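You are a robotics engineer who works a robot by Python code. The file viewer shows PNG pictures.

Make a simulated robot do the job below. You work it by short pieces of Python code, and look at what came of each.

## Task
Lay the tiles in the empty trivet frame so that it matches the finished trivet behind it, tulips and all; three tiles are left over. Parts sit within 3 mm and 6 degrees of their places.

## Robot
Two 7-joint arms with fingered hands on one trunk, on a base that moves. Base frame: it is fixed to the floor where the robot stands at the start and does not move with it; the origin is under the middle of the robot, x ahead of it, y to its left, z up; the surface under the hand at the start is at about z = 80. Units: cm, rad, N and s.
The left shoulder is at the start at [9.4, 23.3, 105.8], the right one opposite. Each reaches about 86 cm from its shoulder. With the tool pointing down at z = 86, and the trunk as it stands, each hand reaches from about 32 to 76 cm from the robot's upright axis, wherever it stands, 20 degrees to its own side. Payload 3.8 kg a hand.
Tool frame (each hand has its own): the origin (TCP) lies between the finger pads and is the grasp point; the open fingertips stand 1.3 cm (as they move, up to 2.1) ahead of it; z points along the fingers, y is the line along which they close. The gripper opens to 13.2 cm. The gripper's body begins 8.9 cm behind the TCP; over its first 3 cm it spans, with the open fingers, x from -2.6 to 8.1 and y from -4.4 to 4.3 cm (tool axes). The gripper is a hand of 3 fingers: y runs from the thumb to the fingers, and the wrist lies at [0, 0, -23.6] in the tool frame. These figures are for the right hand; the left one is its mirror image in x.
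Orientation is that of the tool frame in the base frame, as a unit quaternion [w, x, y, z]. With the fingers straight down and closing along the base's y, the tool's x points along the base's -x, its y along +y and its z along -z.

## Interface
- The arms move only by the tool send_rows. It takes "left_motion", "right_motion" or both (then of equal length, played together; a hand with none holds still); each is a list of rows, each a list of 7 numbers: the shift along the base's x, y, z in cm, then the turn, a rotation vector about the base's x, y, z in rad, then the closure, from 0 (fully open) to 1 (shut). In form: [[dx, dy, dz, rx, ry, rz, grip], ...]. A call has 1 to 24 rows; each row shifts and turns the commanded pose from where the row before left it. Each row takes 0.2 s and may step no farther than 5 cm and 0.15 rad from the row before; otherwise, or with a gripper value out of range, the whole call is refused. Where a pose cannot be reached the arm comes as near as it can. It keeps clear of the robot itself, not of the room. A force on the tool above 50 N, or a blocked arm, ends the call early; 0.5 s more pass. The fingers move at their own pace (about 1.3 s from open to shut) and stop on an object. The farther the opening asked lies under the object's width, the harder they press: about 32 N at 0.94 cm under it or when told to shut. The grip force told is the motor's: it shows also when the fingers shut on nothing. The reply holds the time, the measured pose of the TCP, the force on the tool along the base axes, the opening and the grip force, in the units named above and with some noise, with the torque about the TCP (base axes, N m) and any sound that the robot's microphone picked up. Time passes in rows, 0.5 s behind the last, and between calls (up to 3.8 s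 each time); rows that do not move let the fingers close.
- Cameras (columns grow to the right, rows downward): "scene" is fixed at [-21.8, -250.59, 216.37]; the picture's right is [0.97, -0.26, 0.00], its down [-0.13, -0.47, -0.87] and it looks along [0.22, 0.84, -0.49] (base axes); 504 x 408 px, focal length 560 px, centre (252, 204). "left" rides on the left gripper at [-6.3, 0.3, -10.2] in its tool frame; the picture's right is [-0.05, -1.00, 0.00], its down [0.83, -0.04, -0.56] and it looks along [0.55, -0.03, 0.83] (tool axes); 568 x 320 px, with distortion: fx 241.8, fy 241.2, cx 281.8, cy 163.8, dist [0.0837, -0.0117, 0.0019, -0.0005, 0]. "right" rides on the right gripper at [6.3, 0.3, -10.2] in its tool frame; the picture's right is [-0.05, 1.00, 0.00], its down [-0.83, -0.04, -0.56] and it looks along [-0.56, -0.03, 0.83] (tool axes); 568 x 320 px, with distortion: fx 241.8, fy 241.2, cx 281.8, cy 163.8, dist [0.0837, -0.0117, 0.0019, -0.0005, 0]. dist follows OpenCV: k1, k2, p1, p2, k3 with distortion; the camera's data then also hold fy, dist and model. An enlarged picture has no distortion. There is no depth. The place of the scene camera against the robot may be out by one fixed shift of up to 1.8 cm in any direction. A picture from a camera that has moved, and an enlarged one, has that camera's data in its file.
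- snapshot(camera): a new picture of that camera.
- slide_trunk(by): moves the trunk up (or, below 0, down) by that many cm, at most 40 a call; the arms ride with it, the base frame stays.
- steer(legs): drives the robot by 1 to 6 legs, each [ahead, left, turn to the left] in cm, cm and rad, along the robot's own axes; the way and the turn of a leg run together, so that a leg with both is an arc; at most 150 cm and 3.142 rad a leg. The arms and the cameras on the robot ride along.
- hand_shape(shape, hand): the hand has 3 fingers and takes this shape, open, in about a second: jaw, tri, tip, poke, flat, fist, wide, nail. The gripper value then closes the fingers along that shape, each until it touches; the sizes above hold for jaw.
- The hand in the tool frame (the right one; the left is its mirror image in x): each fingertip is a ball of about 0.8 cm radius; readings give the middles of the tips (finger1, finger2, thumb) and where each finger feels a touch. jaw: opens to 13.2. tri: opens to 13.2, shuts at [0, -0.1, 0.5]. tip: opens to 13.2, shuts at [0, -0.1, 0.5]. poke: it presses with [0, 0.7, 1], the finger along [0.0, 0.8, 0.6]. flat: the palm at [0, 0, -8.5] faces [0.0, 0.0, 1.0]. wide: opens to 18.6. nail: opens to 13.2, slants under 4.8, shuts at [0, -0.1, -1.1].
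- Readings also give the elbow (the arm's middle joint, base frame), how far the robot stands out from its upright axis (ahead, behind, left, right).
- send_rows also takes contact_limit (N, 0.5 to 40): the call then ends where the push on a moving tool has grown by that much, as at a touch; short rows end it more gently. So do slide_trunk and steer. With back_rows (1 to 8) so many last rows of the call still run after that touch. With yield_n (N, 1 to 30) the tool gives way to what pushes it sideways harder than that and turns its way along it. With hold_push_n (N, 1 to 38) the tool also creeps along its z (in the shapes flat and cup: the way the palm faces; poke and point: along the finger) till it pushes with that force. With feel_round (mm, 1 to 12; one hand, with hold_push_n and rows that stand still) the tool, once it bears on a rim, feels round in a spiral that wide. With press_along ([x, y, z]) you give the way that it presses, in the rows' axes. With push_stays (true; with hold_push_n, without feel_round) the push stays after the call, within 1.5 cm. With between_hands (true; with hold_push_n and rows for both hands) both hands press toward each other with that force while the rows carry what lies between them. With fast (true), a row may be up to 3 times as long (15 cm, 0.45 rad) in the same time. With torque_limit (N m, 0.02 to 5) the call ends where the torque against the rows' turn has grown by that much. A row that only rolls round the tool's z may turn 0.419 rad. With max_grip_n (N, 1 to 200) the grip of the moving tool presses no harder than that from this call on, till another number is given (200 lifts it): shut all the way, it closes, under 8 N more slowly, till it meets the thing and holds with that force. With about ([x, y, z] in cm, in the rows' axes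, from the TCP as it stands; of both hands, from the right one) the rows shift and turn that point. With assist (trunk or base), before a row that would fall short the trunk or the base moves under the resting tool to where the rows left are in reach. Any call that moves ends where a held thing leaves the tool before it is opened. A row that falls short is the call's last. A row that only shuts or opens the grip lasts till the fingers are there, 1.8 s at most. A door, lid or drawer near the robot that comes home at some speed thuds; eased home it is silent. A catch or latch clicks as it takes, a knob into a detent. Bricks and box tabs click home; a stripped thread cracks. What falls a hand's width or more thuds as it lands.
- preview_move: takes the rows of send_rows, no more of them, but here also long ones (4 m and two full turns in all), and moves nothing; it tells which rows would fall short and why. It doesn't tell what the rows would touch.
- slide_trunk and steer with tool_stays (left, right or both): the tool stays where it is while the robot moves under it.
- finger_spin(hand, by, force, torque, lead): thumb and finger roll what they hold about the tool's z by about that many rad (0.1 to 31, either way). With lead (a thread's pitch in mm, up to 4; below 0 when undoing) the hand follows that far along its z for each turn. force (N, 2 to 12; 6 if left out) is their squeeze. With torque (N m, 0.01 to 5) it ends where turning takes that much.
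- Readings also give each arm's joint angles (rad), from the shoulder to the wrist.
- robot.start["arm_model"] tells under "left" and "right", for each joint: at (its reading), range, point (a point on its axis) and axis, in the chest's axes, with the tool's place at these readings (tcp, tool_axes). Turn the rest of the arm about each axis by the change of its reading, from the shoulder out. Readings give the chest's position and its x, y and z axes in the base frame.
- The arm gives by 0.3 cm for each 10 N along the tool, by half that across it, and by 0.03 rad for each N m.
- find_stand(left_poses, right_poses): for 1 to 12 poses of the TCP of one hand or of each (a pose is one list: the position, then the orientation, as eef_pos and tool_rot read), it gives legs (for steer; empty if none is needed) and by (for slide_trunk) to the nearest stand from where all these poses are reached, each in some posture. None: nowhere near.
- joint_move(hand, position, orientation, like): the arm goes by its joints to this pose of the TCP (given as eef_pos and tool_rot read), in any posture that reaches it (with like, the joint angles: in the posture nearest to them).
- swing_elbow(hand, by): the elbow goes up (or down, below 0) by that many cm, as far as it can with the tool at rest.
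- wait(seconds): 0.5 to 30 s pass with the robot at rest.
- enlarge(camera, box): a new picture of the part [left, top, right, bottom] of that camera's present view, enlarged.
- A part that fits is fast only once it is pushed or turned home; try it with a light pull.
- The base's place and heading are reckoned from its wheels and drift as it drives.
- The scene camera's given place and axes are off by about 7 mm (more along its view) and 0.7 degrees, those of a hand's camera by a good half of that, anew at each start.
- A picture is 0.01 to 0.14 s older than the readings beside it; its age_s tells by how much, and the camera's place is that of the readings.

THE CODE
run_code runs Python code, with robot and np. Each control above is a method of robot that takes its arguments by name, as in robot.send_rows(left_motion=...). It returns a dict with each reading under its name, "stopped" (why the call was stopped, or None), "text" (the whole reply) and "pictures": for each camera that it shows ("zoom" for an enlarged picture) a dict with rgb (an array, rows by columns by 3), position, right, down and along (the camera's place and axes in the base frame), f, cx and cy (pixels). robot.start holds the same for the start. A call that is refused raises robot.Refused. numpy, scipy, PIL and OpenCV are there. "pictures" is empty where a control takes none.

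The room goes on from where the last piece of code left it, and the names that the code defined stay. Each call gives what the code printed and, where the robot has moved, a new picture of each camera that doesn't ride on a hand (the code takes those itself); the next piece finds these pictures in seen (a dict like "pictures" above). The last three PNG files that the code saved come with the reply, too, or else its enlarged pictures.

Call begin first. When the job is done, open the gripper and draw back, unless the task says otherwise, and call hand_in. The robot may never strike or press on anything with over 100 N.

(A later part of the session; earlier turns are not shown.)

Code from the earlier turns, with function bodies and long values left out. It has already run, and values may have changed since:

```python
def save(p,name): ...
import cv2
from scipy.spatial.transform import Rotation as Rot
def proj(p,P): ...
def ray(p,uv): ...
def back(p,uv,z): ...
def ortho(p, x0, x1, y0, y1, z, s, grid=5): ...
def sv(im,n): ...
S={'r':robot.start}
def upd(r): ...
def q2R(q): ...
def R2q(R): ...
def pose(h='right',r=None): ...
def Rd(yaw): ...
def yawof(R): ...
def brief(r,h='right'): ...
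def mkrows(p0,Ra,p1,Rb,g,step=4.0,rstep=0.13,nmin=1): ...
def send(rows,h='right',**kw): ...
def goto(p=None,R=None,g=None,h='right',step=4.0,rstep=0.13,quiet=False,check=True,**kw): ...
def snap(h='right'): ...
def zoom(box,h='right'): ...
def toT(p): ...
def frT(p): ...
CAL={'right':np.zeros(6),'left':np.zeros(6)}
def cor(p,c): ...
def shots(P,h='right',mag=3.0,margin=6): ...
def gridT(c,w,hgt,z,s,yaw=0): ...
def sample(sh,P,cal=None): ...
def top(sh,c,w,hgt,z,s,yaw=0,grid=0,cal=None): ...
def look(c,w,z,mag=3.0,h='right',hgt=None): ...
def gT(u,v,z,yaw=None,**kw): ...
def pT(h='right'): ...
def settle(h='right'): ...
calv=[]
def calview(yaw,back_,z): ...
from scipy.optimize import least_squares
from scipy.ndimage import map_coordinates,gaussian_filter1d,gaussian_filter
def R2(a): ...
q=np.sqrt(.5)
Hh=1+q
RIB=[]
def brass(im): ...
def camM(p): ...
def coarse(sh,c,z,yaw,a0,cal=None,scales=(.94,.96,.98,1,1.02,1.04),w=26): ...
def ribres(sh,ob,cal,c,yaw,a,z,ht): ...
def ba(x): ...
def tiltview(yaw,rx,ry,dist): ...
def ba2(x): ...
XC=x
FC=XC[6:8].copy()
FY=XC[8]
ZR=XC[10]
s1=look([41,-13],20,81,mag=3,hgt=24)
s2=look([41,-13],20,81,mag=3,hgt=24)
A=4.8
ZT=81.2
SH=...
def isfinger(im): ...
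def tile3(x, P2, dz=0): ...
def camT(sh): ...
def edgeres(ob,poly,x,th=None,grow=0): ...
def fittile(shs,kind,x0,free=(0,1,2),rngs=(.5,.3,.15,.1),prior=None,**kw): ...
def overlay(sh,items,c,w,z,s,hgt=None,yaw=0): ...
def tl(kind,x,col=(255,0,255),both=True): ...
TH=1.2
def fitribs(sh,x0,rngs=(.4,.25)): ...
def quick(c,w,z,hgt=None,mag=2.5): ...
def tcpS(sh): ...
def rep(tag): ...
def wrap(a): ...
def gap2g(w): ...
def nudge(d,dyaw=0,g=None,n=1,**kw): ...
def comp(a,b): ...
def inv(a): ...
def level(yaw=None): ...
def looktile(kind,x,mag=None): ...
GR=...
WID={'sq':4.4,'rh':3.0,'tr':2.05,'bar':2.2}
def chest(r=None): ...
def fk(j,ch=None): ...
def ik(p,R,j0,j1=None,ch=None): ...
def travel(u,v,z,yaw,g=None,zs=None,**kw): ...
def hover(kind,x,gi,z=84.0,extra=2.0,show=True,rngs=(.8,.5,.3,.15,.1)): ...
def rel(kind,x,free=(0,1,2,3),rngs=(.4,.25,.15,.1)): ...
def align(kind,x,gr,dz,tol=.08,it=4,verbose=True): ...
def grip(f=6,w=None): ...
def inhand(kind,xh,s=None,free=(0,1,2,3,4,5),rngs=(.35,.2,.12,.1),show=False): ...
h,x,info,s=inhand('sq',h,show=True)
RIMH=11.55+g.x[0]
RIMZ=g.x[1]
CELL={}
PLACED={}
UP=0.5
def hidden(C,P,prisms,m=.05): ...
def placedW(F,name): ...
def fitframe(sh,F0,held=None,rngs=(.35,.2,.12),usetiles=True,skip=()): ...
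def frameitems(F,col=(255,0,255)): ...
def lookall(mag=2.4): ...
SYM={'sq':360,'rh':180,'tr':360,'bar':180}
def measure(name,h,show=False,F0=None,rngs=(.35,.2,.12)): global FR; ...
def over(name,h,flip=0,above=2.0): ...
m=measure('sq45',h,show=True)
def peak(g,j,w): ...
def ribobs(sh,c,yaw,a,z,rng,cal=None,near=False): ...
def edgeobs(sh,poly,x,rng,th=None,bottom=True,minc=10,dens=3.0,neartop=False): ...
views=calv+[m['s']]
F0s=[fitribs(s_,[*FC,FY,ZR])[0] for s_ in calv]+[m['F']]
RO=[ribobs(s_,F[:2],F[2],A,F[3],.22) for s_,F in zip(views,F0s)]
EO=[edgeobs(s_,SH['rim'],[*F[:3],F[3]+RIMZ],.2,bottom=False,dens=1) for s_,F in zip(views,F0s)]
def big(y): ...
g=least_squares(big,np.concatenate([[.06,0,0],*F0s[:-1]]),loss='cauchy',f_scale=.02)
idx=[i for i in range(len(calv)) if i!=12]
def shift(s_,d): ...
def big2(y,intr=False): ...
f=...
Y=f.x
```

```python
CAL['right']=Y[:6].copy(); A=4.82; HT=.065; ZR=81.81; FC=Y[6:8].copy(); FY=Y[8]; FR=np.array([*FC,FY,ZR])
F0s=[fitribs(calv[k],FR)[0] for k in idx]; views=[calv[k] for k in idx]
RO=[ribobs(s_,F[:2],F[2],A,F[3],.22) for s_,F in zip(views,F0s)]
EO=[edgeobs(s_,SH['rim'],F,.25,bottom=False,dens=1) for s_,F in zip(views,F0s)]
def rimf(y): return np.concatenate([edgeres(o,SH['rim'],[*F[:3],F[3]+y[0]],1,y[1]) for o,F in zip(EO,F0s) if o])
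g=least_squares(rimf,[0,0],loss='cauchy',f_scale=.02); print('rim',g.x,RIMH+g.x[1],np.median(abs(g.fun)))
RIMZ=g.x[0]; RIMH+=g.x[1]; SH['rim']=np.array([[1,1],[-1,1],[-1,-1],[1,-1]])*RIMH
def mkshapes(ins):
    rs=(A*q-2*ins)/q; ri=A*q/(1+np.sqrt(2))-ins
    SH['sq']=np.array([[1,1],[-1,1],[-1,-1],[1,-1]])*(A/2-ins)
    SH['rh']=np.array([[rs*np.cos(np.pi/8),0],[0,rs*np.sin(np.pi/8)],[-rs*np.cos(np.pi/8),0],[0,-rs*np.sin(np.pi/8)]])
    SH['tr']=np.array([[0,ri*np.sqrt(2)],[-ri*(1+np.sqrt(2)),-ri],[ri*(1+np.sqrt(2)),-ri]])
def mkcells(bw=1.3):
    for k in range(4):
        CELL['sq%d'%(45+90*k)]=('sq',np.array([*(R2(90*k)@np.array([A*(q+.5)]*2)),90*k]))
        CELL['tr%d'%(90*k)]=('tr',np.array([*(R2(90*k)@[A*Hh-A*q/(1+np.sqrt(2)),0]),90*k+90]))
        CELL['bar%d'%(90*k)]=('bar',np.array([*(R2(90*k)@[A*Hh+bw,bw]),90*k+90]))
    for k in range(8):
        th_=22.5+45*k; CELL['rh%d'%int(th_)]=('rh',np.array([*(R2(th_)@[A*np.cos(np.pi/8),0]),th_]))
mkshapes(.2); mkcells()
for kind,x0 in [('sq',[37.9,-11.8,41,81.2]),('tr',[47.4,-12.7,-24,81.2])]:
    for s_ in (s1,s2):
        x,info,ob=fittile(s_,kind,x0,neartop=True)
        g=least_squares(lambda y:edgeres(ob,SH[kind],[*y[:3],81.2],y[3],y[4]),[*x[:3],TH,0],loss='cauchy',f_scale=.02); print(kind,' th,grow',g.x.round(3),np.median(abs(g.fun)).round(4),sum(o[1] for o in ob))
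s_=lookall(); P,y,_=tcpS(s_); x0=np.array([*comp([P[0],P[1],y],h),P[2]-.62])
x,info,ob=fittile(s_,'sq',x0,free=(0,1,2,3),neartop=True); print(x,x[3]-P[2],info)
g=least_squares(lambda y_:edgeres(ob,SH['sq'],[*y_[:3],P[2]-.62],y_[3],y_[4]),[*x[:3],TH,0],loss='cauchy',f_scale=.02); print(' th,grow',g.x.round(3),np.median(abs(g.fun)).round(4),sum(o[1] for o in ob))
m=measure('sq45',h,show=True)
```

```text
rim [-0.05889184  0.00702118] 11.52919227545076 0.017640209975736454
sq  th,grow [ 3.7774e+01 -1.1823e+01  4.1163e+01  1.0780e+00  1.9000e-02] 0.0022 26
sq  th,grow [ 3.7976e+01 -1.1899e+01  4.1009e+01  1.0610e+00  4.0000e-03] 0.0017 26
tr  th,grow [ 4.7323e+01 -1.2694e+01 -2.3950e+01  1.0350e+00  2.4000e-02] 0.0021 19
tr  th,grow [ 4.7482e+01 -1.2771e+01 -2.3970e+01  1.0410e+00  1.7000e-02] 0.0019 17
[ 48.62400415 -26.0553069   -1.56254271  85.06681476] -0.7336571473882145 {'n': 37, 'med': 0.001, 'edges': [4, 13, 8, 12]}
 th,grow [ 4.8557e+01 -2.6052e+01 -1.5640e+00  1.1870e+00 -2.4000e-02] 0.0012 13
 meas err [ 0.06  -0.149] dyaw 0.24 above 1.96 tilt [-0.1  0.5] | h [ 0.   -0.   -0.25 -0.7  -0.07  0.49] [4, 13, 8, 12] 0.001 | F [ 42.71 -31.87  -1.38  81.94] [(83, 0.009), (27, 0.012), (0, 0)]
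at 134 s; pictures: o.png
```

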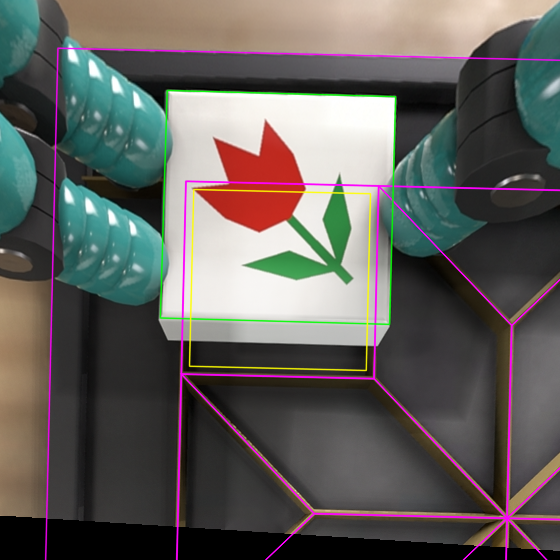

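```python
def servo(name,h,above=.45,tol=.05,it=7,show=False):
    global FR
    kind=CELL[name][0]; L={'bar':9.3,'rh':3.0,'sq':2.2,'tr':2.2}[kind]
    for k in range(it+1):
        m=measure(name,h,show=show); h=m['h']
        err=np.linalg.norm(m['e']); ey=abs(np.radians(m['dyaw']))*L
        if k==it or (err<tol and ey<tol and abs(m['above']-above)<.2): break
        # turn about the tile's middle
        dy=m['dyaw'] if ey>.015 else 0; piv=m['P'][:2]-m['xb'][:2]; d=m['e']+R2(dy)@piv-piv
        dz=above-m['above']; dz=dz if abs(dz)>.12 else 0
        if err>.6: dz=max(dz,-.5*max(0,m['above']-above))
        nudge([*d,dz],dy,n=max(1,int(np.ceil(max(abs(dz),err)/1.0))))
    return m
m=servo('sq45',h)
r=nudge([0,0,-1.6],n=10,contact_limit=2.5); brief(r); print(r.get('right_touch'))
m=measure('sq45',m['h'],show=True)
```

```text
meas err [ 0.058 -0.15 ] dyaw 0.21 above 1.96 tilt [0.  0.5] | h [ 0.   -0.01 -0.22 -0.7   0.03  0.52] [4, 13, 8, 13] 0.002 | F [ 42.71 -31.87  -1.38  81.94] [(83, 0.009), (27, 0.012), (0, 0)]
 meas err [-0.254 -0.007] dyaw 0.08 above 0.04 tilt [-0.3  0.4] | h [ 0.13  0.03 -0.09 -1.15 -0.27  0.39] [1, 13, 4, 0] 0.001 | F [ 42.72 -31.79  -1.46  81.77] [(78, 0.009), (26, 0.009), (0, 0)]
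 meas err [-0.416 -0.072] dyaw -1.35 above -0.07 tilt [12.8 -5.3] | h [ 0.16 -0.16  1.33 -1.31 12.95 -4.95] [4, 11, 8, 0] 0.009 | F [ 42.72 -31.79  -1.47  81.77] [(82, 0.007), (26, 0.005), (0, 0)]
 meas err [-0.161 -0.093] dyaw -2.56 above 0.05 tilt [  9.6 -10.2] | h [ 0.16  0.    3.63 -1.72 10.01 -9.79] [4, 26, 8, 1] 0.003 | F [ 42.74 -31.9   -1.51  81.9 ] [(82, 0.006), (27, 0.007), (0, 0)]
 meas err [ 0.012 -0.196] dyaw -2.23 above 0.57 tilt [  9.2 -10.6] | h [ 0.08  0.19  6.04 -1.62 10.08 -9.71] [4, 26, 8, 0] 0.004 | F [ 42.72 -31.92  -1.43  81.87] [(86, 0.005), (27, 0.002), (0, 0)]
 meas err [ 0.08  -0.036] dyaw -0.86 above 0.02 tilt [ 2.6 -8.3] | h [ 0.06  0.29  6.79 -2.13  3.64 -7.93] [6, 26, 9, 2] 0.004 | F [ 42.73 -31.86  -1.58  81.95] [(87, 0.009), (28, 0.009), (0, 0)]
 meas err [ 0.208 -0.221] dyaw -3.45 above 0.42 tilt [13.9 -7.8] | h [-0.07  0.31 10.38 -2.18 14.88 -5.7 ] [8, 26, 8, 1] 0.004 | F [ 42.7  -31.75  -1.49  81.96] [(89, 0.01), (28, 0.014), (0, 0)]
 meas err [ 0.272 -0.111] dyaw 0.11 above 0.39 tilt [-0.3  0.3] | h [-0.24  0.64 10.34 -2.18 -0.39  0.18] [0, 26, 9, 0] 0.001 | F [ 42.79 -31.76  -1.52  81.86] [(91, 0.009), (29, 0.023), (0, 0)]
t=149 right pos [ 35.5  -42.38  84.11] yaw -33.2 z [ 0.002 -0.001 -1.   ] F [-1.1, 0.4, 0.5] gap 0.0 gf 5.9  
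None
 meas err [ 0.11  -0.065] dyaw -0.73 above -1.23 tilt [ 2.  -0.8] | h [-1.000e-02  5.600e-01  1.117e+01 -2.220e+00  2.120e+00 -3.600e-01] [5, 26, 1, 0] 0.001 | F [ 42.7  -31.76  -1.51  81.81] [(93, 0.007), (26, 0.007), (0, 0)]
at 149 s; pictures: scene, o.png
```

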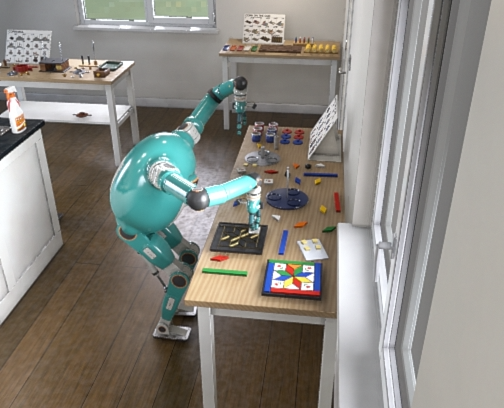

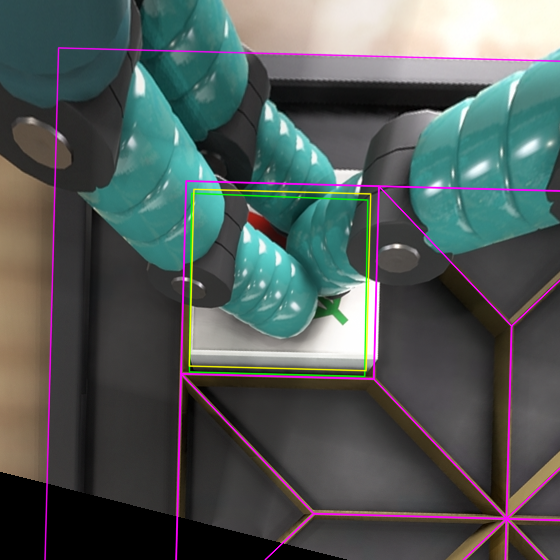

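```python
nudge([0,0,2],n=2); r=nudge([-1,0,0],dyaw=10,g=.3,n=2); settle()
s=lookall(); F,fi=fitframe(s,FR,('sq',np.array([*comp(FR,CELL['sq45'][1]),82.6]))); tg=comp(F,CELL['sq45'][1]); print(F,fi)
x,info,ob=fittile(s,'sq',[*tg,F[3]+.6,0,0],free=range(6),rngs=(.4,.3,.2,.1),neartop=True,bottom=False,prior=[1,1,10,1,15,15]); print(x.round(2),info,comp(inv(tg),x),x[3]-F[3])
sv(overlay(s,tl('sq',x,(0,255,0))[:1],tg[:2],10,F[3],60),'o.png')
```

```text
[ 42.69449675 -31.82906229  -1.58091842  81.94035923] [(91, 0.006), (39, 0.009), (0, 0)]
[ 48.31 -26.26  -1.02  82.85   0.75 -11.19] {'n': 52, 'med': 0.007, 'edges': [8, 13, 13, 13]} [-0.36359161 -0.09221028  0.56044879] 0.9066908221369374
at 151 s; pictures: scene, o.png
```

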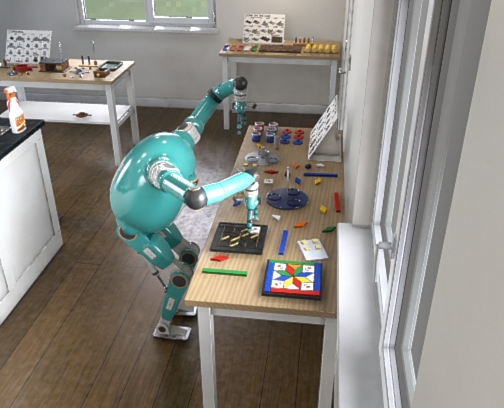

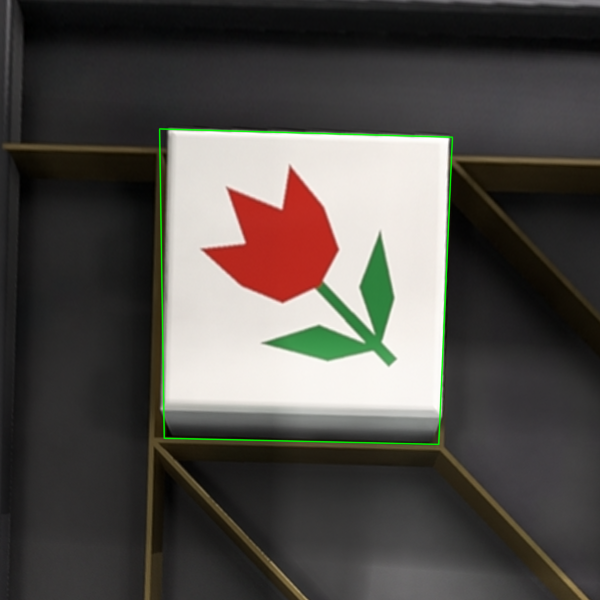

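```python
def checkcell(name,s=None,show=True,store=True,flip=0):
    global FR
    kind,cp=CELL[name]; s=s or lookall(); old=PLACED.pop(name,None)
    F,fi=fitframe(s,FR,(kind,np.array([*comp(FR,cp),FR[3]+UP]))); tg=comp(F,cp)
    x,info,ob=fittile(s,kind,[*tg,F[3]+UP],rngs=(.2,.15,.1),neartop=True,bottom=False)
    x6,info6,ob=fittile(s,kind,[*x,0,0],free=range(6),rngs=(.12,.1),neartop=True,bottom=False,prior=[1,1,10,.5,8,8])
    d=comp(inv(tg),x); print(name,'offset',d.round(2),info,'| free: up %.2f tilt'%(x6[3]-F[3]),x6[4:].round(1),'| F',F.round(2),fi)
    if store: PLACED[name]=(kind,comp(cp,d))
    im=overlay(s,[(tile3([*tg,F[3]+UP],SH[kind]),(255,0,255))],tg[:2],24 if kind=='bar' else 11,F[3]+UP,25 if kind=='bar' else 40)
    if show: sv(im,'o.png')
    return im
a=checkcell('sq45',s,store=False)
travel(46,-29,87,80); settle()
b=checkcell('sq45'); sv(np.hstack([a,b]),'o.png')
```

```text
sq45 offset [ 0.11 -0.04 -0.  ] {'n': 39, 'med': 0.007, 'edges': [13, 13, 0, 0]} | free: up 0.79 tilt [-0.  -0.1] | F [ 42.69 -31.83  -1.58  81.94] [(91, 0.006), (39, 0.009), (0, 0)]
sq45 offset [0.16 0.05 0.05] {'n': 32, 'med': 0.003, 'edges': [13, 0, 0, 13]} | free: up 0.70 tilt [0.7 0.2] | F [ 42.79 -31.74  -1.44  81.74] [(109, 0.011), (44, 0.015), (0, 0)]
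at 156 s; pictures: scene, o.png
```

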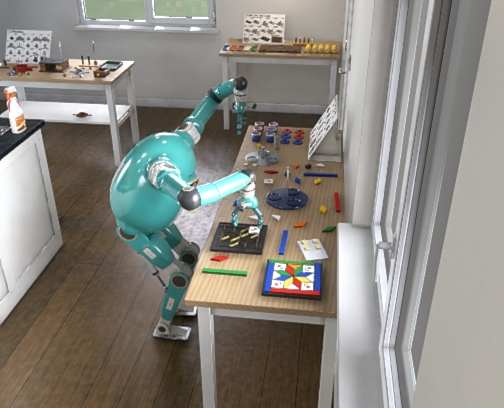

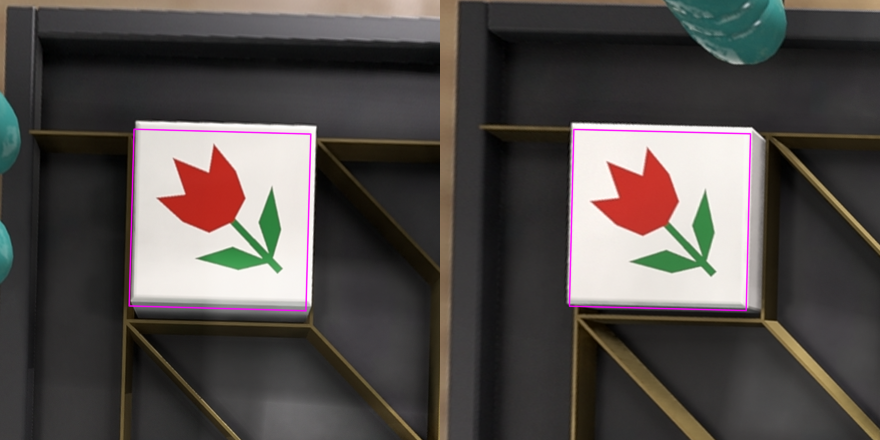

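```python
UP=0.62
travel(60,-36,88,90,g=gap2g(4.4)); settle()
s=look([61.5,-32],24,81.2,hgt=8)
sv(top(s,[61.5,-32],26,12,81.2,40,grid=1),'o.png'); print(S['r']['right_joint angles'])
```

```text
[1.885, 1.321, -1.215, 1.323, 1.674, -1.639, -2.686]
at 159 s; pictures: scene, o.png
```

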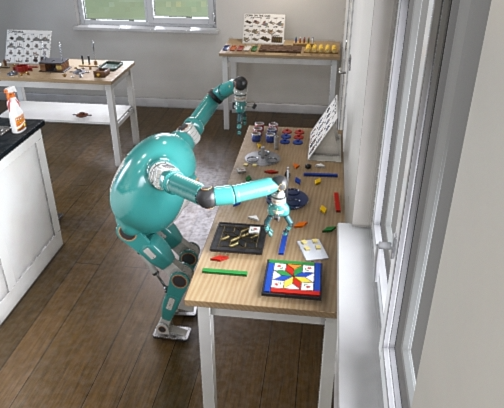

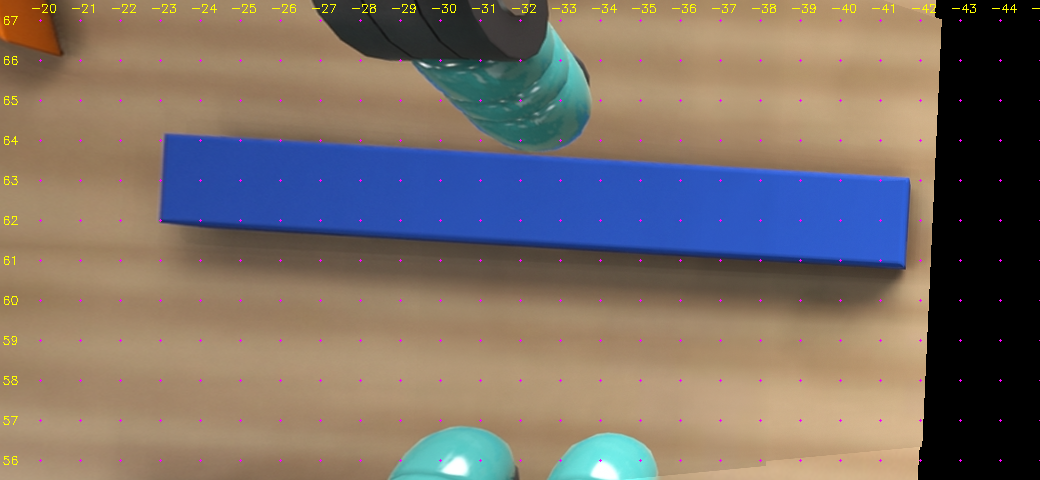

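```python
x,info,ob=fittile(s,'bar',[62.5,-32.3,86.6,81.2],neartop=True); print(x,info)
def fb(y):
    pl=np.array([[y[3],y[4]],[-y[3],y[4]],[-y[3],-y[4]],[y[3],-y[4]]]); return edgeres([o for o in ob if not o[1]],pl,[*y[:3],81.2])
g=least_squares(fb,[*x[:3],9.3,1.1],loss='cauchy',f_scale=.02); print(g.x); xb_=g.x
rows=[]
t=np.arange(7.6,12,.01)
for s_,F in list(zip(views,F0s))[:10]:
    C=camT(s_)
    for k in range(4):
        n=R2(F[2]+90*k)@[1,0]; e=R2(F[2]+90*k)@[0,1]; sl=((F[:2]+n*10.7-C[:2])@n)/(C[2]-F[3])
        P=F[:2]+n*t[:,None,None]+e*np.linspace(-2,2,20)[None,:,None]; P=np.concatenate([P,np.full(P.shape[:-1]+(1,),F[3])],-1)
        im=sample(s_,frT(P.reshape(-1,3)).reshape(P.shape)).astype(float).mean(1)
        if im.max(1).min()>3: rows.append((sl,im))
rows.sort(key=lambda a:a[0]); im=np.vstack([np.repeat(np.clip(r_[1]*1.8,0,255)[None],12,0) for r_ in rows]).astype(np.uint8); im=cv2.resize(im,None,fx=2.5,fy=1)
for v in np.arange(8,12,.25): cv2.line(im,(int((v-7.6)*250),0),(int((v-7.6)*250),8),(255,0,0),1); cv2.putText(im,'%g'%v,(int((v-7.6)*250)-12,20),0,.35,(255,255,0),1)
for i,r_ in enumerate(rows): cv2.putText(im,'%.2f'%r_[0],(0,12*i+10),0,.35,(255,255,0),1)
sv(im,'o.png')
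```

```text
[ 62.50616884 -32.35536418  86.65495462  81.2       ] {'n': 122, 'med': 0.014, 'edges': [55, 6, 55, 6]}
[ 62.429432   -32.32465651  86.60209286   9.28879232   1.18791586]
at 159 s; pictures: o.png
```

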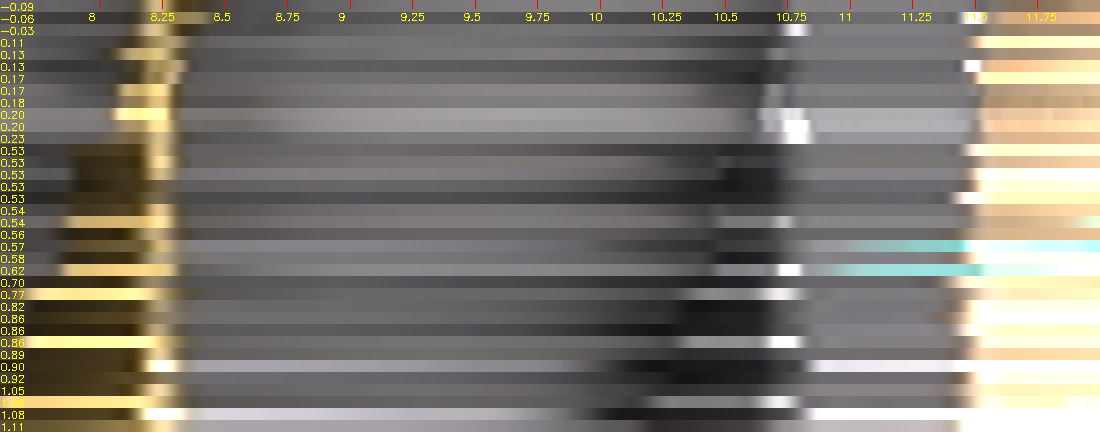

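```python
import inspect
SH['bar']=np.array([[1,1],[-1,1],[-1,-1],[1,-1]])*[9.29,1.09]; mkcells(1.288)
_eo=edgeobs
def edgeobs(sh,poly,x,rng,**kw):
    ob=_eo(sh,poly,x,rng,**kw); E=np.roll(poly,-1,0)-poly; E=E/np.linalg.norm(E,axis=1)[:,None]; N=np.stack([E[:,1],-E[:,0]],1)@R2(x[2]).T
    out=[]
    for o in ob:
        view=(N[o[0]]@-o[3][:2])/-o[3][2]
        if (not o[1]) and 0.06<view<.28: continue
        out.append(o)
    return out
def held():
    r=S['r']
    if r['right_finger_gap']<1.0: raise RuntimeError('LOST TILE gap %s'%r['right_finger_gap'])
def pick(kind,x,gr,dz=.32,f=6,lift=3.0):
    gr=GR[kind][gr] if np.isscalar(gr) else gr
    x,s=align(kind,x,gr,1.9,tol=.2,it=2,verbose=False)
    x,s=align(kind,x,gr,.7,tol=.12,it=2,verbose=False)
    x,s=align(kind,x,gr,dz,tol=.08,it=3)
    P,y,R=tcpS(s); h=np.array([*comp(inv([P[0],P[1],y]),x),x[3]-P[2],0,0]); h[2]=wrap(h[2])
    r=grip(f); r=nudge([0,0,lift],n=4); held(); print('lifted gap',r['right_finger_gap'],r.get('right_touch'))
    h2,xx,info,s=inhand(kind,h,show=True); print('h0',h.round(2),'h',h2.round(2),info)
    return h2
def tilt0():
    p,R=pose(); z=R.apply([0,0,1])
    if np.hypot(*z[:2])>.006: level()
xt,s=hover('bar',[62.5,-32.35,-93.4],0,show=False); tilt0()
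h=pick('bar',xt,0)
```

```text
tile [ 62.4  -32.3  -93.27  81.2 ] {'n': 98, 'med': 0.018, 'edges': [46, 0, 46, 6]} free z [ 62.41 -32.08 -93.32  81.38] tcp [ 62.32 -32.62  83.8 ] -93.5 tilt [ 0.001 -0.001 -1.   ] J [1.888, 1.197, -1.299, 1.241, 1.662, -1.55, 0.538]
 align [ 62.46 -32.16 -93.37  81.39] 0.006 [47, 0, 47, 6] d [-0.02 -0.04 -0.3 ] -0.4
 align [ 62.51 -32.16 -93.31  81.45] 0.006 [46, 0, 47, 6] d [-0.02  0.05 -0.06] 0.2
grip 2.01 5.6 [[1.14, 1.68, 0.44], [-1.17, 1.75, 0.49], [-0.07, -1.77, 0.47]] [[1.18, 1.0, 0.57], [-1.24, 1.09, 0.6], [-0.08, -1.26, 0.55]] [-0.3, 0.2, 0.5]
Traceback (most recent call last):
  File "code35", line 29, in <module>
    h=pick('bar',xt,0)
  File "code35", line 22, in pick
    r=grip(f); r=nudge([0,0,lift],n=4); held(); print('lifted gap',r['right_finger_gap'],r.get('right_touch'))
                                        ~~~~^^
  File "code35", line 15, in held
    if r['right_finger_gap']<1.0: raise RuntimeError('LOST TILE gap %s'%r['right_finger_gap'])
                                  ^^^^^^^^^^^^^^^^^^^^^^^^^^^^^^^^^^^^^^^^^^^^^^^^^^^^^^^^^^^^
RuntimeError: LOST TILE gap 0.39
at 171 s; pictures: scene, 665_zoom.png, 669_zoom.png, 670_zoom.png
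```

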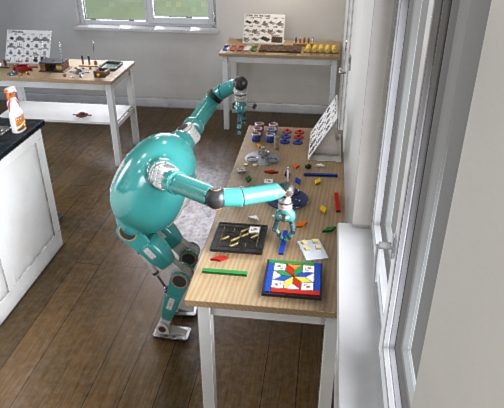

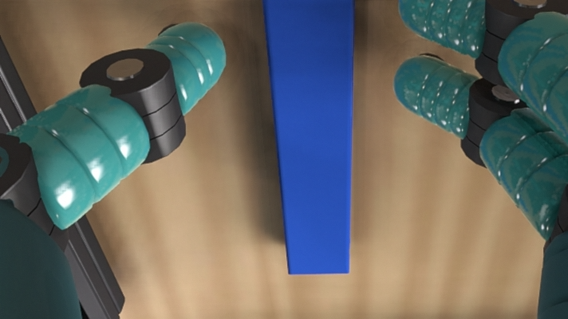

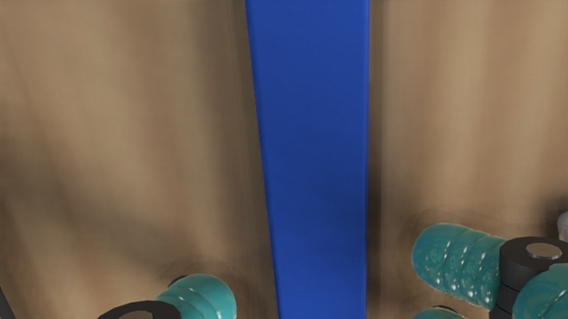

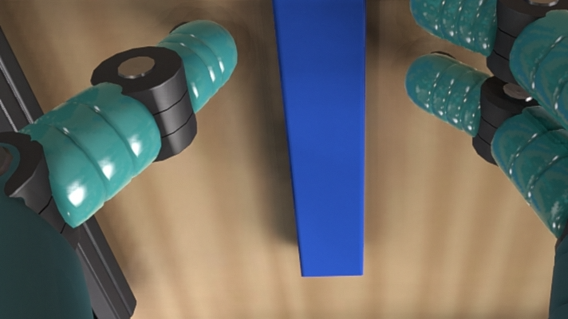

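```python
nudge([0,0,0],g=gap2g(4.2))
xt,s=hover('bar',[62.45,-32.3,-93.3],0,z=85)
```

```text
tile [ 62.41 -32.35 -93.46  81.2 ] {'n': 100, 'med': 0.014, 'edges': [47, 0, 47, 6]} free z [ 62.42 -32.13 -93.48  81.39] tcp [ 62.29 -32.32  84.72] -93.6 tilt [-0.002 -0.001 -1.   ] J [1.892, 1.196, -1.274, 1.246, 1.655, -1.578, 0.546]
at 173 s; pictures: scene, o.png
```

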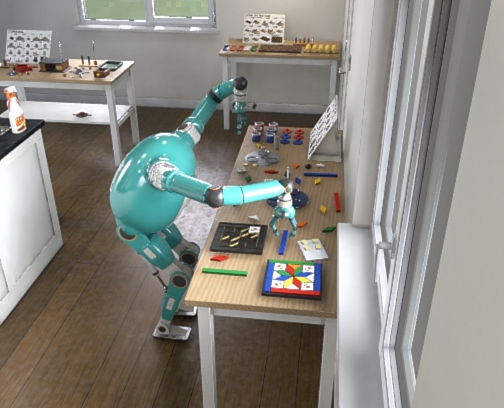

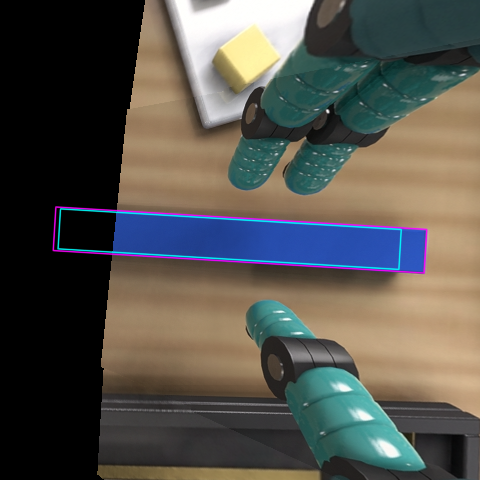

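```python
def pick(kind,x,gr,up=.13,f=8,lift=3.0):
    gr=GR[kind][gr] if np.isscalar(gr) else gr
    x=np.array([*x[:3],ZT])
    for k,(dz,tol) in enumerate([(1.9,.25),(.75,.1),(.75,.1)]):
        x,info,P,y,s=rel(kind,x,free=(0,1,2)); hp=comp(x,gr); d=np.array([hp[0]-P[0],hp[1]-P[1],ZT+dz-P[2]]); dy=wrap(hp[2]-y)
        if np.abs(d[:2]).max()>tol or abs(d[2])>.2 or abs(dy)>1: nudge(d,dy,n=max(1,int(np.ceil(max(np.linalg.norm(d)/1.0,abs(dy)/6)))))
    r=nudge([0,0,-1.2],n=10,contact_limit=2.0); print('touch',bool(r['stopped']),pT()[0].round(2),r['right_ft_force'],r.get('right_touch'))
    if not r['stopped'] or pT()[0][2]>ZT+.75: raise RuntimeError('odd touch')
    xa,info,Pa,ya,s=rel(kind,x); za=Pa[2]-xa[3]; bias=za-.17
    nudge([0,0,up])
    for k in range(3):
        xb,info,P,y,s=rel(kind,xa); dz=P[2]-xb[3]-bias
        if dz>.17+up+.08: nudge([0,0,.17+up-dz])
        else: break
    xb,info,_=fittile(s,kind,[*xb[:3],P[2]-dz],rngs=(.25,.15,.1))
    h=np.array([*comp(inv([P[0],P[1],y]),xb),-dz,0,0]); h[2]=wrap(h[2]); print('vision dz at touch %.2f, now %.2f'%(za,dz),'wanted',inv(gr).round(2),'h0',h.round(2))
    if np.abs(h[:2]-inv(gr)[:2]).max()>.2:
        hp=comp(xb,gr); nudge([hp[0]-P[0],hp[1]-P[1],0]); h[:2]=inv(gr)[:2]
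    r=grip(f); nudge([0,0,.6],n=3); held(); r=nudge([0,0,lift-.6],n=3); held(); print('lifted gap',r['right_finger_gap'],r.get('right_touch'),r['right_ft_force'])
    h2,xx,info,s=inhand(kind,h,free=(0,1,2),show=True); h6,_,info6,_=inhand(kind,h2,s); print('h',h2.round(2),info,'h6',h6.round(2),info6['med'])
    return h2
h=pick('bar',xt,0)
```

```text
touch True [ 62.44 -32.67  81.53] [0.4, 0.1, -0.7] None
vision dz at touch 0.07, now 0.28 wanted [0. 0. 0.] h0 [-0.43 -0.04  0.14 -0.28  0.    0.  ]
grip 1.74 8.2 [[1.18, 1.75, 0.54], [-1.2, 1.7, 0.62], [0.03, -1.77, 0.42]] [[1.17, 1.15, 0.42], [-1.13, 1.06, 0.52], [0.05, -1.13, 0.42]] [1.4, -0.6, 0.4]
lifted gap 1.74 [[1.16, 1.08, 0.58], [-1.11, 1.06, 0.48], [0.02, -1.18, 0.42]] [0.6, 0.1, -0.4]
h [-0.   -0.04 -0.27 -0.28  0.    0.  ] {'n': 88, 'med': 0.011, 'edges': [40, 0, 42, 6]} h6 [-0.14 -0.04 -0.27 -0.18 -0.12  0.07] 0.001
at 181 s; pictures: scene, o.png
```

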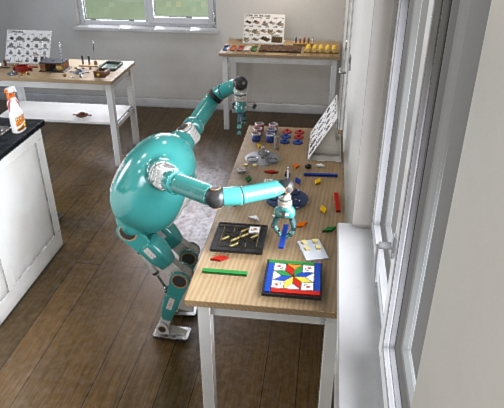

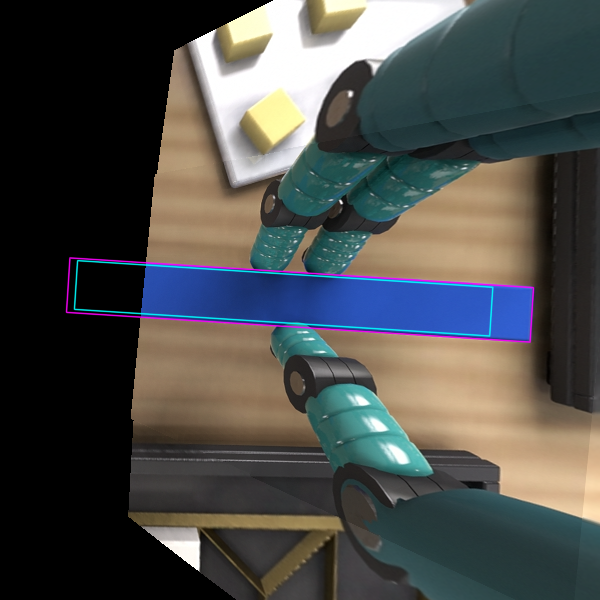

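```python
def measure(name,h,show=False,F0=None,rngs=(.35,.2,.12)):
    global FR
    held(); kind,cp=CELL[name]; s=lookall(); P,y,R=tcpS(s)
    tz=toT(R.apply([0,0,1])); 
    hh=np.array(h,float); tl_=np.degrees([tz[1],-tz[0]]); hh[4:6]=np.array(h[4:6])+R2(-y)@tl_
    h2,x,info,_=inhand(kind,hh,s,free=(0,1,2),rngs=(.2,.12,.1)); h6,x6,_,_=inhand(kind,h2,s,rngs=(.12,.1)); h6[4:6]-=R2(-y)@tl_; h2[4:6]=h[4:6]
    F,fi=fitframe(s,FR if F0 is None else F0,(kind,x),rngs=rngs); tg=comp(F,cp)
    xb=tile3(x,[[0,0]],-TH)[0]; dyaw=(tg[2]-x[2]+SYM[kind]/2)%SYM[kind]-SYM[kind]/2
    e=tg[:2]-xb[:2]; above=xb[2]-F[3]
    print(' err',e.round(2),'dyaw %.2f above %.2f'%(dyaw,above),'| h',h2[:4].round(2),'z6,tilt',h6[3:].round(2),info['edges'],info['med'],'| F',F.round(2),fi)
    if show:
        sv(overlay(s,frameitems(F)+tl(kind,x,(0,255,0))[:1]+[(tile3([*tg,F[3]],SH[kind]),(255,255,0))],tg[:2],24 if kind=='bar' else 12,F[3],25 if kind=='bar' else 40),'o.png')
    return dict(h=h2,x=x,F=F,e=e,dyaw=dyaw,above=above,P=P,y=y,s=s,xb=xb,h6=h6,fi=fi,info=info)
def servo(name,h,above=.4,tol=.06,it=6,show=False):
    kind=CELL[name][0]; L={'bar':9.3,'rh':3.0,'sq':2.2,'tr':2.2}[kind]; h0=np.array(h)
    for k in range(it+1):
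        m=measure(name,h,show=show); h=m['h']
        if np.abs(h[:2]-h0[:2]).max()>.2 or abs(h[2]-h0[2])>3: raise RuntimeError('tile moved in the hand')
        err=np.linalg.norm(m['e']); ey=abs(np.radians(m['dyaw']))*L
        if k==it or (err<tol and ey<tol and abs(m['above']-above)<.15): break
        dy=m['dyaw'] if ey>.02 else 0; piv=m['P'][:2]-m['xb'][:2]; d=m['e']+R2(dy)@piv-piv
        dz=above-m['above']; dz=dz if abs(dz)>.1 else 0
        if err>.6: dz=max(dz,-.5*max(0,m['above']-above))
        if dz<-.6: dz+=.15
        nudge([*d,dz],dy,n=max(1,int(np.ceil(max(abs(dz),err)/.7))))
    return m
h[3]=-.25
over('bar0',h,flip=180); tilt0(); m=measure('bar0',h,show=True)
```

```text
err [-0.03 -0.07] dyaw -0.15 above 1.83 | h [-0.08 -0.04 -0.27 -0.25] z6,tilt [-0.13  0.54  0.26] [38, 0, 42, 6] 0.013 | F [ 42.58 -31.78  -1.43  81.79] [(98, 0.01), (29, 0.037), (0, 0)]
at 184 s; pictures: scene, o.png
```

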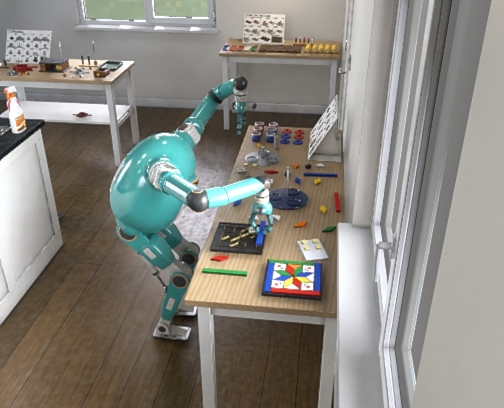

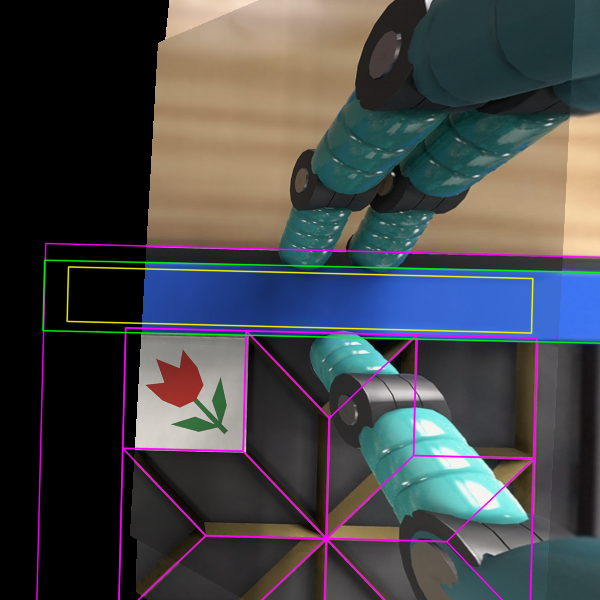

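```python
def lower(name,h,d=1.0,lim=2.5,show=True):
    r=nudge([0,0,-d],n=int(d/.1),contact_limit=lim); print('lower: stopped',bool(r['stopped']),r['right_ft_force'],r['right_ft_torque'],r.get('right_touch'),r['right_finger_gap'])
    return measure(name,h,show=show)
m=servo('bar0',m['h'])
m=lower('bar0',m['h'])
```

```text
err [-0.04 -0.07] dyaw -0.14 above 1.83 | h [-0.08 -0.04 -0.27 -0.25] z6,tilt [-0.13  0.69  0.27] [38, 0, 42, 5] 0.013 | F [ 42.58 -31.79  -1.42  81.78] [(98, 0.01), (28, 0.032), (0, 0)]
 err [0.01 0.22] dyaw -0.21 above 0.50 | h [ 0.01 -0.04 -0.23 -0.25] z6,tilt [-0.08  0.62 -0.25] [37, 0, 41, 6] 0.014 | F [ 42.76 -31.92  -1.41  81.87] [(90, 0.01), (33, 0.019), (0, 0)]
 err [-0.09  0.05] dyaw 0.18 above 0.56 | h [ 0.05 -0.03 -0.   -0.25] z6,tilt [-0.05 -0.16 -0.35] [38, 0, 32, 6] 0.013 | F [ 42.67 -31.72  -1.37  81.83] [(91, 0.012), (27, 0.027), (5, 0.105)]
 err [ 0.01 -0.11] dyaw 0.10 above 0.45 | h [-0.   -0.03  0.   -0.25] z6,tilt [-0.09  0.64  0.14] [35, 0, 41, 6] 0.015 | F [ 42.7  -31.81  -1.41  81.78] [(92, 0.011), (29, 0.021), (1, 0.117)]
 err [0.01 0.01] dyaw 0.09 above 0.41 | h [ 0.   -0.03 -0.01 -0.25] z6,tilt [-0.09  0.75  0.12] [37, 0, 41, 6] 0.016 | F [ 42.64 -31.83  -1.46  81.93] [(92, 0.011), (30, 0.018), (0, 0)]
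lower: stopped True [0.1, 1.0, 0.9] [-0.03, -0.02, 0.02] [[1.19, 1.1, 0.5], [-1.11, 1.16, 0.84], [-0.02, -1.24, 0.47]] 1.74
 err [-0.05 -0.07] dyaw 0.22 above 0.16 | h [ 0.01 -0.03 -0.08 -0.25] z6,tilt [-0.1   0.96  0.39] [37, 0, 40, 6] 0.013 | F [ 42.54 -31.76  -1.36  81.81] [(93, 0.008), (27, 0.027), (0, 0)]
at 188 s; pictures: scene, o.png
```

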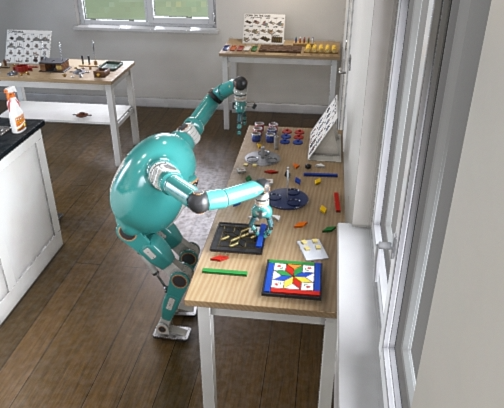

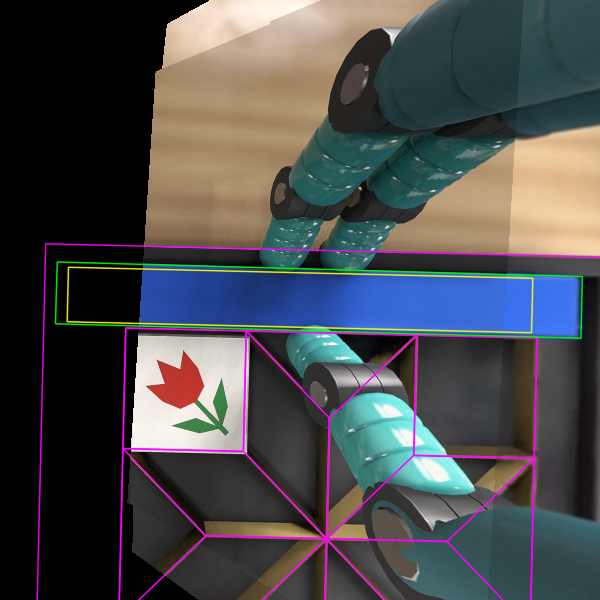

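```python
def release(name,extra=1.0,z=86.5):
    kind=CELL[name][0]; g=gap2g(WID[kind]+extra)
    r=send([[0,0,0,0,0,0,g]]*4); print('released gap',r['right_finger_gap'],r['right_ft_force'],[l for l in r['text'].split('\n') if 'sound' in l or 'hear' in l])
    nudge([0,0,1.5],n=3); nudge([0,0,z-pT()[0][2]],g=gap2g(9),n=2); settle()
release('bar0')
a=checkcell('bar0',store=False,show=False)
travel(46,-31,88,0); settle(); b=checkcell('bar0',show=False); sv(np.hstack([a,b]),'o.png')
```

```text
released gap 2.98 [-0.3, -0.5, -0.2] []
bar0 offset [-0.15 -0.05 -0.02] {'n': 88, 'med': 0.01, 'edges': [2, 6, 46, 0]} | free: up 1.21 tilt [-1.8 -0.3] | F [ 42.61 -31.92  -1.41  81.89] [(111, 0.009), (37, 0.041), (2, 0.122)]
bar0 offset [ 0.32 -0.02 -0.33] {'n': 102, 'med': 0.019, 'edges': [36, 4, 49, 0]} | free: up 0.55 tilt [ 3.1 -1.6] | F [ 42.79 -31.75  -1.44  81.91] [(108, 0.006), (44, 0.014), (5, 0.034)]
at 197 s; pictures: scene, o.png
```

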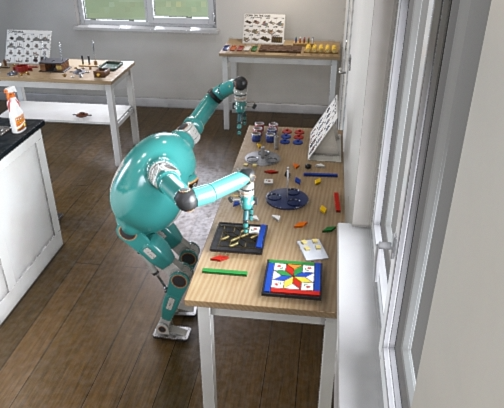

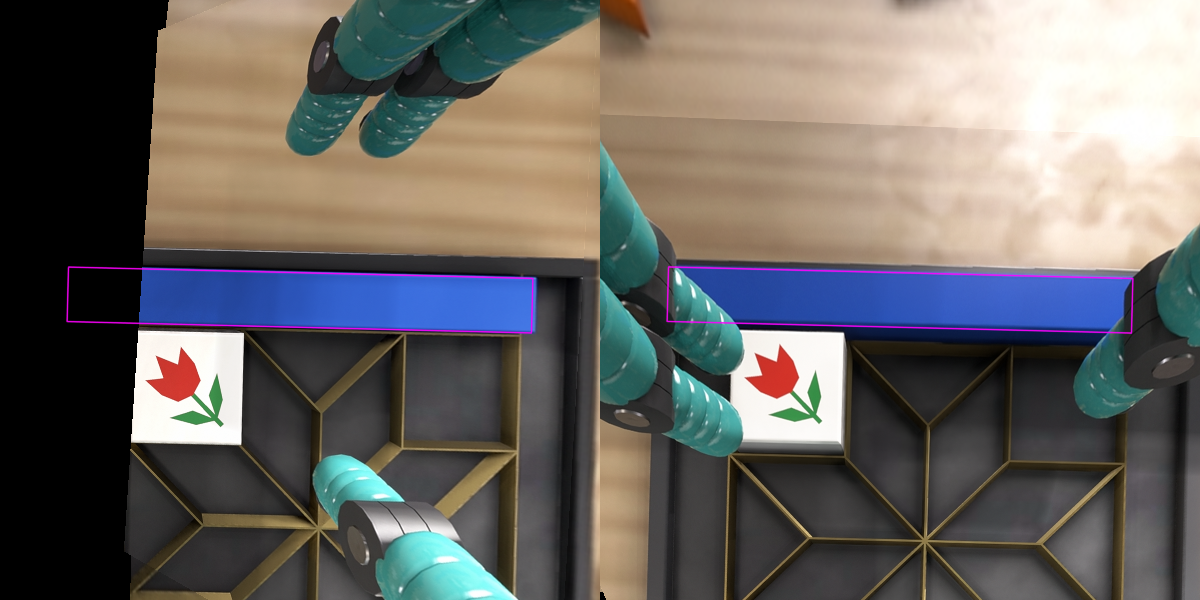

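```python
PLACED['bar0']=('bar',comp(CELL['bar0'][1],[.05,0,0])); PLACED['sq45']=('sq',comp(CELL['sq45'][1],[.08,-.02,0]))
travel(36,-55,92,0,g=gap2g(8)); settle()
s=look([39,-53],22,81.2,hgt=26,mag=2.2)
sv(top(s,[39,-53],22,26,81.2,25,grid=2),'o.png'); print(S['r']['right_joint angles'])
```

```text
[1.625, 2.229, -1.223, 1.824, 1.965, -1.466, -1.545]
at 200 s; pictures: scene, o.png
```

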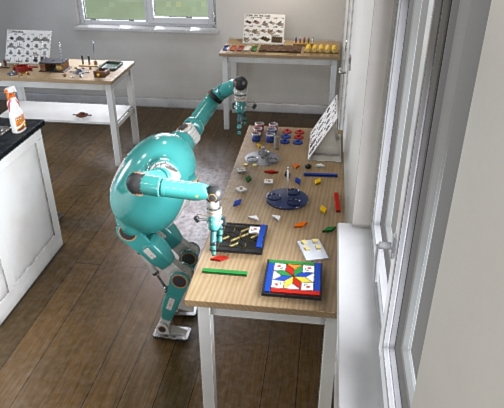

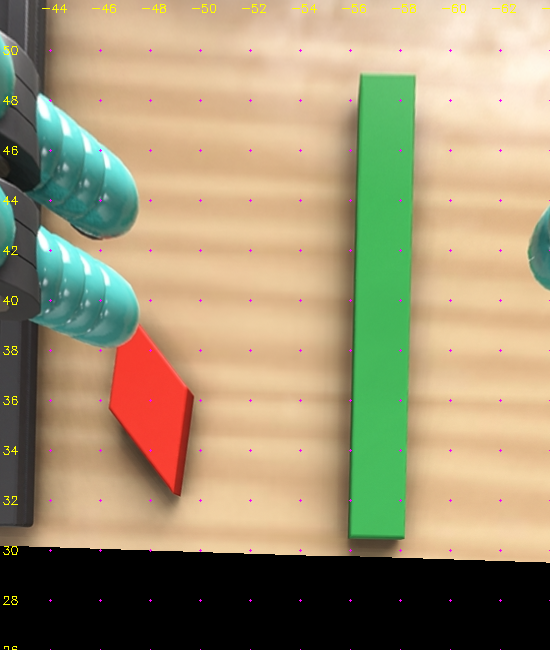

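```python
xt,info,_=fittile(s,'bar',[39.75,-57.3,-1.3,ZT]); print(xt,info)
xt,s=hover('bar',xt,0,show=False,rngs=(.4,.25,.15,.1)); tilt0()
h=pick('bar',xt,0)
over('bar90',h,flip=180); tilt0(); m=servo('bar90',h,show=True)
```

```text
[ 39.74981685 -57.30950116  -1.42331768  81.2       ] {'n': 122, 'med': 0.019, 'edges': [47, 6, 55, 4]}
tile [ 39.79 -57.31  -1.36  81.2 ] {'n': 98, 'med': 0.014, 'edges': [33, 0, 46, 6]} free z [ 39.4  -57.28  -1.39  81.52] tcp [ 39.87 -57.66  84.03] -1.4 tilt [ 0.006 -0.006 -1.   ] J [1.522, 2.07, -1.33, 1.688, 1.911, -1.265, -1.559]
touch True [ 39.69 -57.08  81.32] [0.5, 0.9, 0.0] [None, None, [-0.44, -3.3, 1.39]]
vision dz at touch -0.01, now 0.31 wanted [0. 0. 0.] h0 [ 0.03 -0.02 -0.4  -0.31  0.    0.  ]
grip 2.06 8.6 [[1.26, 1.8, 0.47], [-1.2, 1.85, 0.54], [0.02, -1.73, 0.37]] [[1.28, 1.26, 0.47], [-1.14, 1.32, 0.52], [0.03, -1.02, 0.43]] [0.5, 0.2, -0.3]
lifted gap 2.05 [[1.23, 1.25, 0.55], [-1.09, 1.3, 0.52], [0.05, -0.94, 0.39]] [0.1, -0.9, 0.1]
h [ 0.05  0.17 -0.82 -0.31  0.    0.  ] {'n': 89, 'med': 0.017, 'edges': [40, 0, 43, 6]} h6 [-0.16  0.18 -0.84 -0.12 -1.76  0.39] 0.001
 err [0.01 0.06] dyaw -0.15 above 1.78 | h [ 0.03  0.1  -0.69 -0.31] z6,tilt [-0.15  0.46  0.04] [36, 0, 37, 6] 0.014 | F [ 42.79 -31.81  -1.45  81.89] [(99, 0.009), (16, 0.005), (9, 0.066)]
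 err [-0.14 -0.08] dyaw 0.37 above 0.49 | h [ 0.2   0.1  -0.68 -0.31] z6,tilt [-0.01 -0.18 -1.65] [39, 0, 34, 0] 0.018 | F [ 42.69 -31.75  -1.38  81.78] [(92, 0.01), (14, 0.01), (6, 0.074)]
 err [-0.07  0.04] dyaw -0.22 above 0.51 | h [ 0.26  0.09 -0.59 -0.31] z6,tilt [-0.01 -0.01 -0.46] [32, 0, 27, 0] 0.029 | F [ 42.87 -31.94  -1.4   81.95] [(92, 0.012), (15, 0.01), (6, 0.085)]
Traceback (most recent call last):
  File "code42", line 5, in <module>
    over('bar90',h,flip=180); tilt0(); m=servo('bar90',h,show=True)
                                         ~~~~~^^^^^^^^^^^^^^^^^^^^^
  File "code38", line 19, in servo
    if np.abs(h[:2]-h0[:2]).max()>.2 or abs(h[2]-h0[2])>3: raise RuntimeError('tile moved in the hand')
                                                           ^^^^^^^^^^^^^^^^^^^^^^^^^^^^^^^^^^^^^^^^^^^^
RuntimeError: tile moved in the hand
at 217 s; pictures: scene, o.png
```

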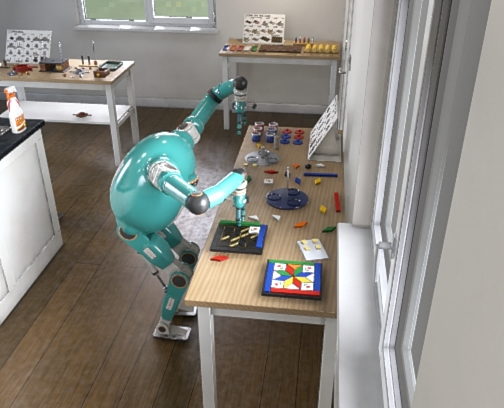

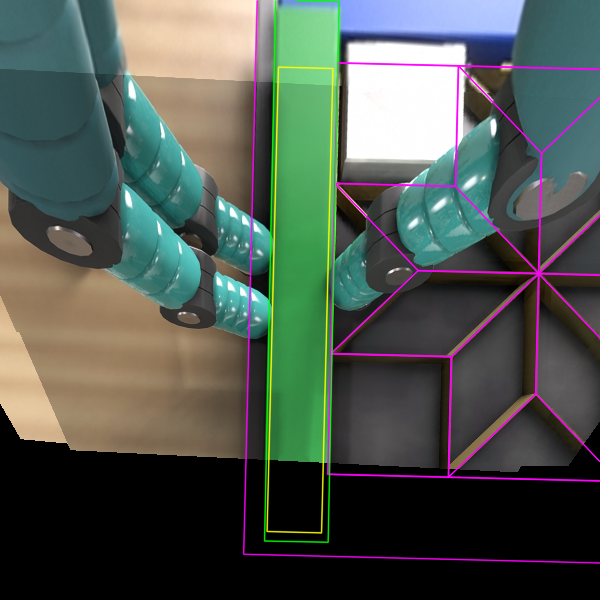

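```python
held(); hh=np.array([.03,.1,-.65,-.31,0,0])
s=lookall(); P,y,R=tcpS(s); x=np.array([*comp([P[0],P[1],y],hh),P[2]+hh[3]])
e=tile3(x,[[9.29,0]])[0]; s2_=shots(frT(np.array([e+[a,b,0] for a in(-1.5,1.5) for b in (-1.5,1.5)])),'right',6)
sv(np.hstack([overlay(s2_,tl('bar',x,(255,0,255))[:1],e[:2],6,x[3],70),top(s2_,e[:2],6,6,x[3],70)]),'o.png')
```

```text
at 217 s; pictures: o.png
```

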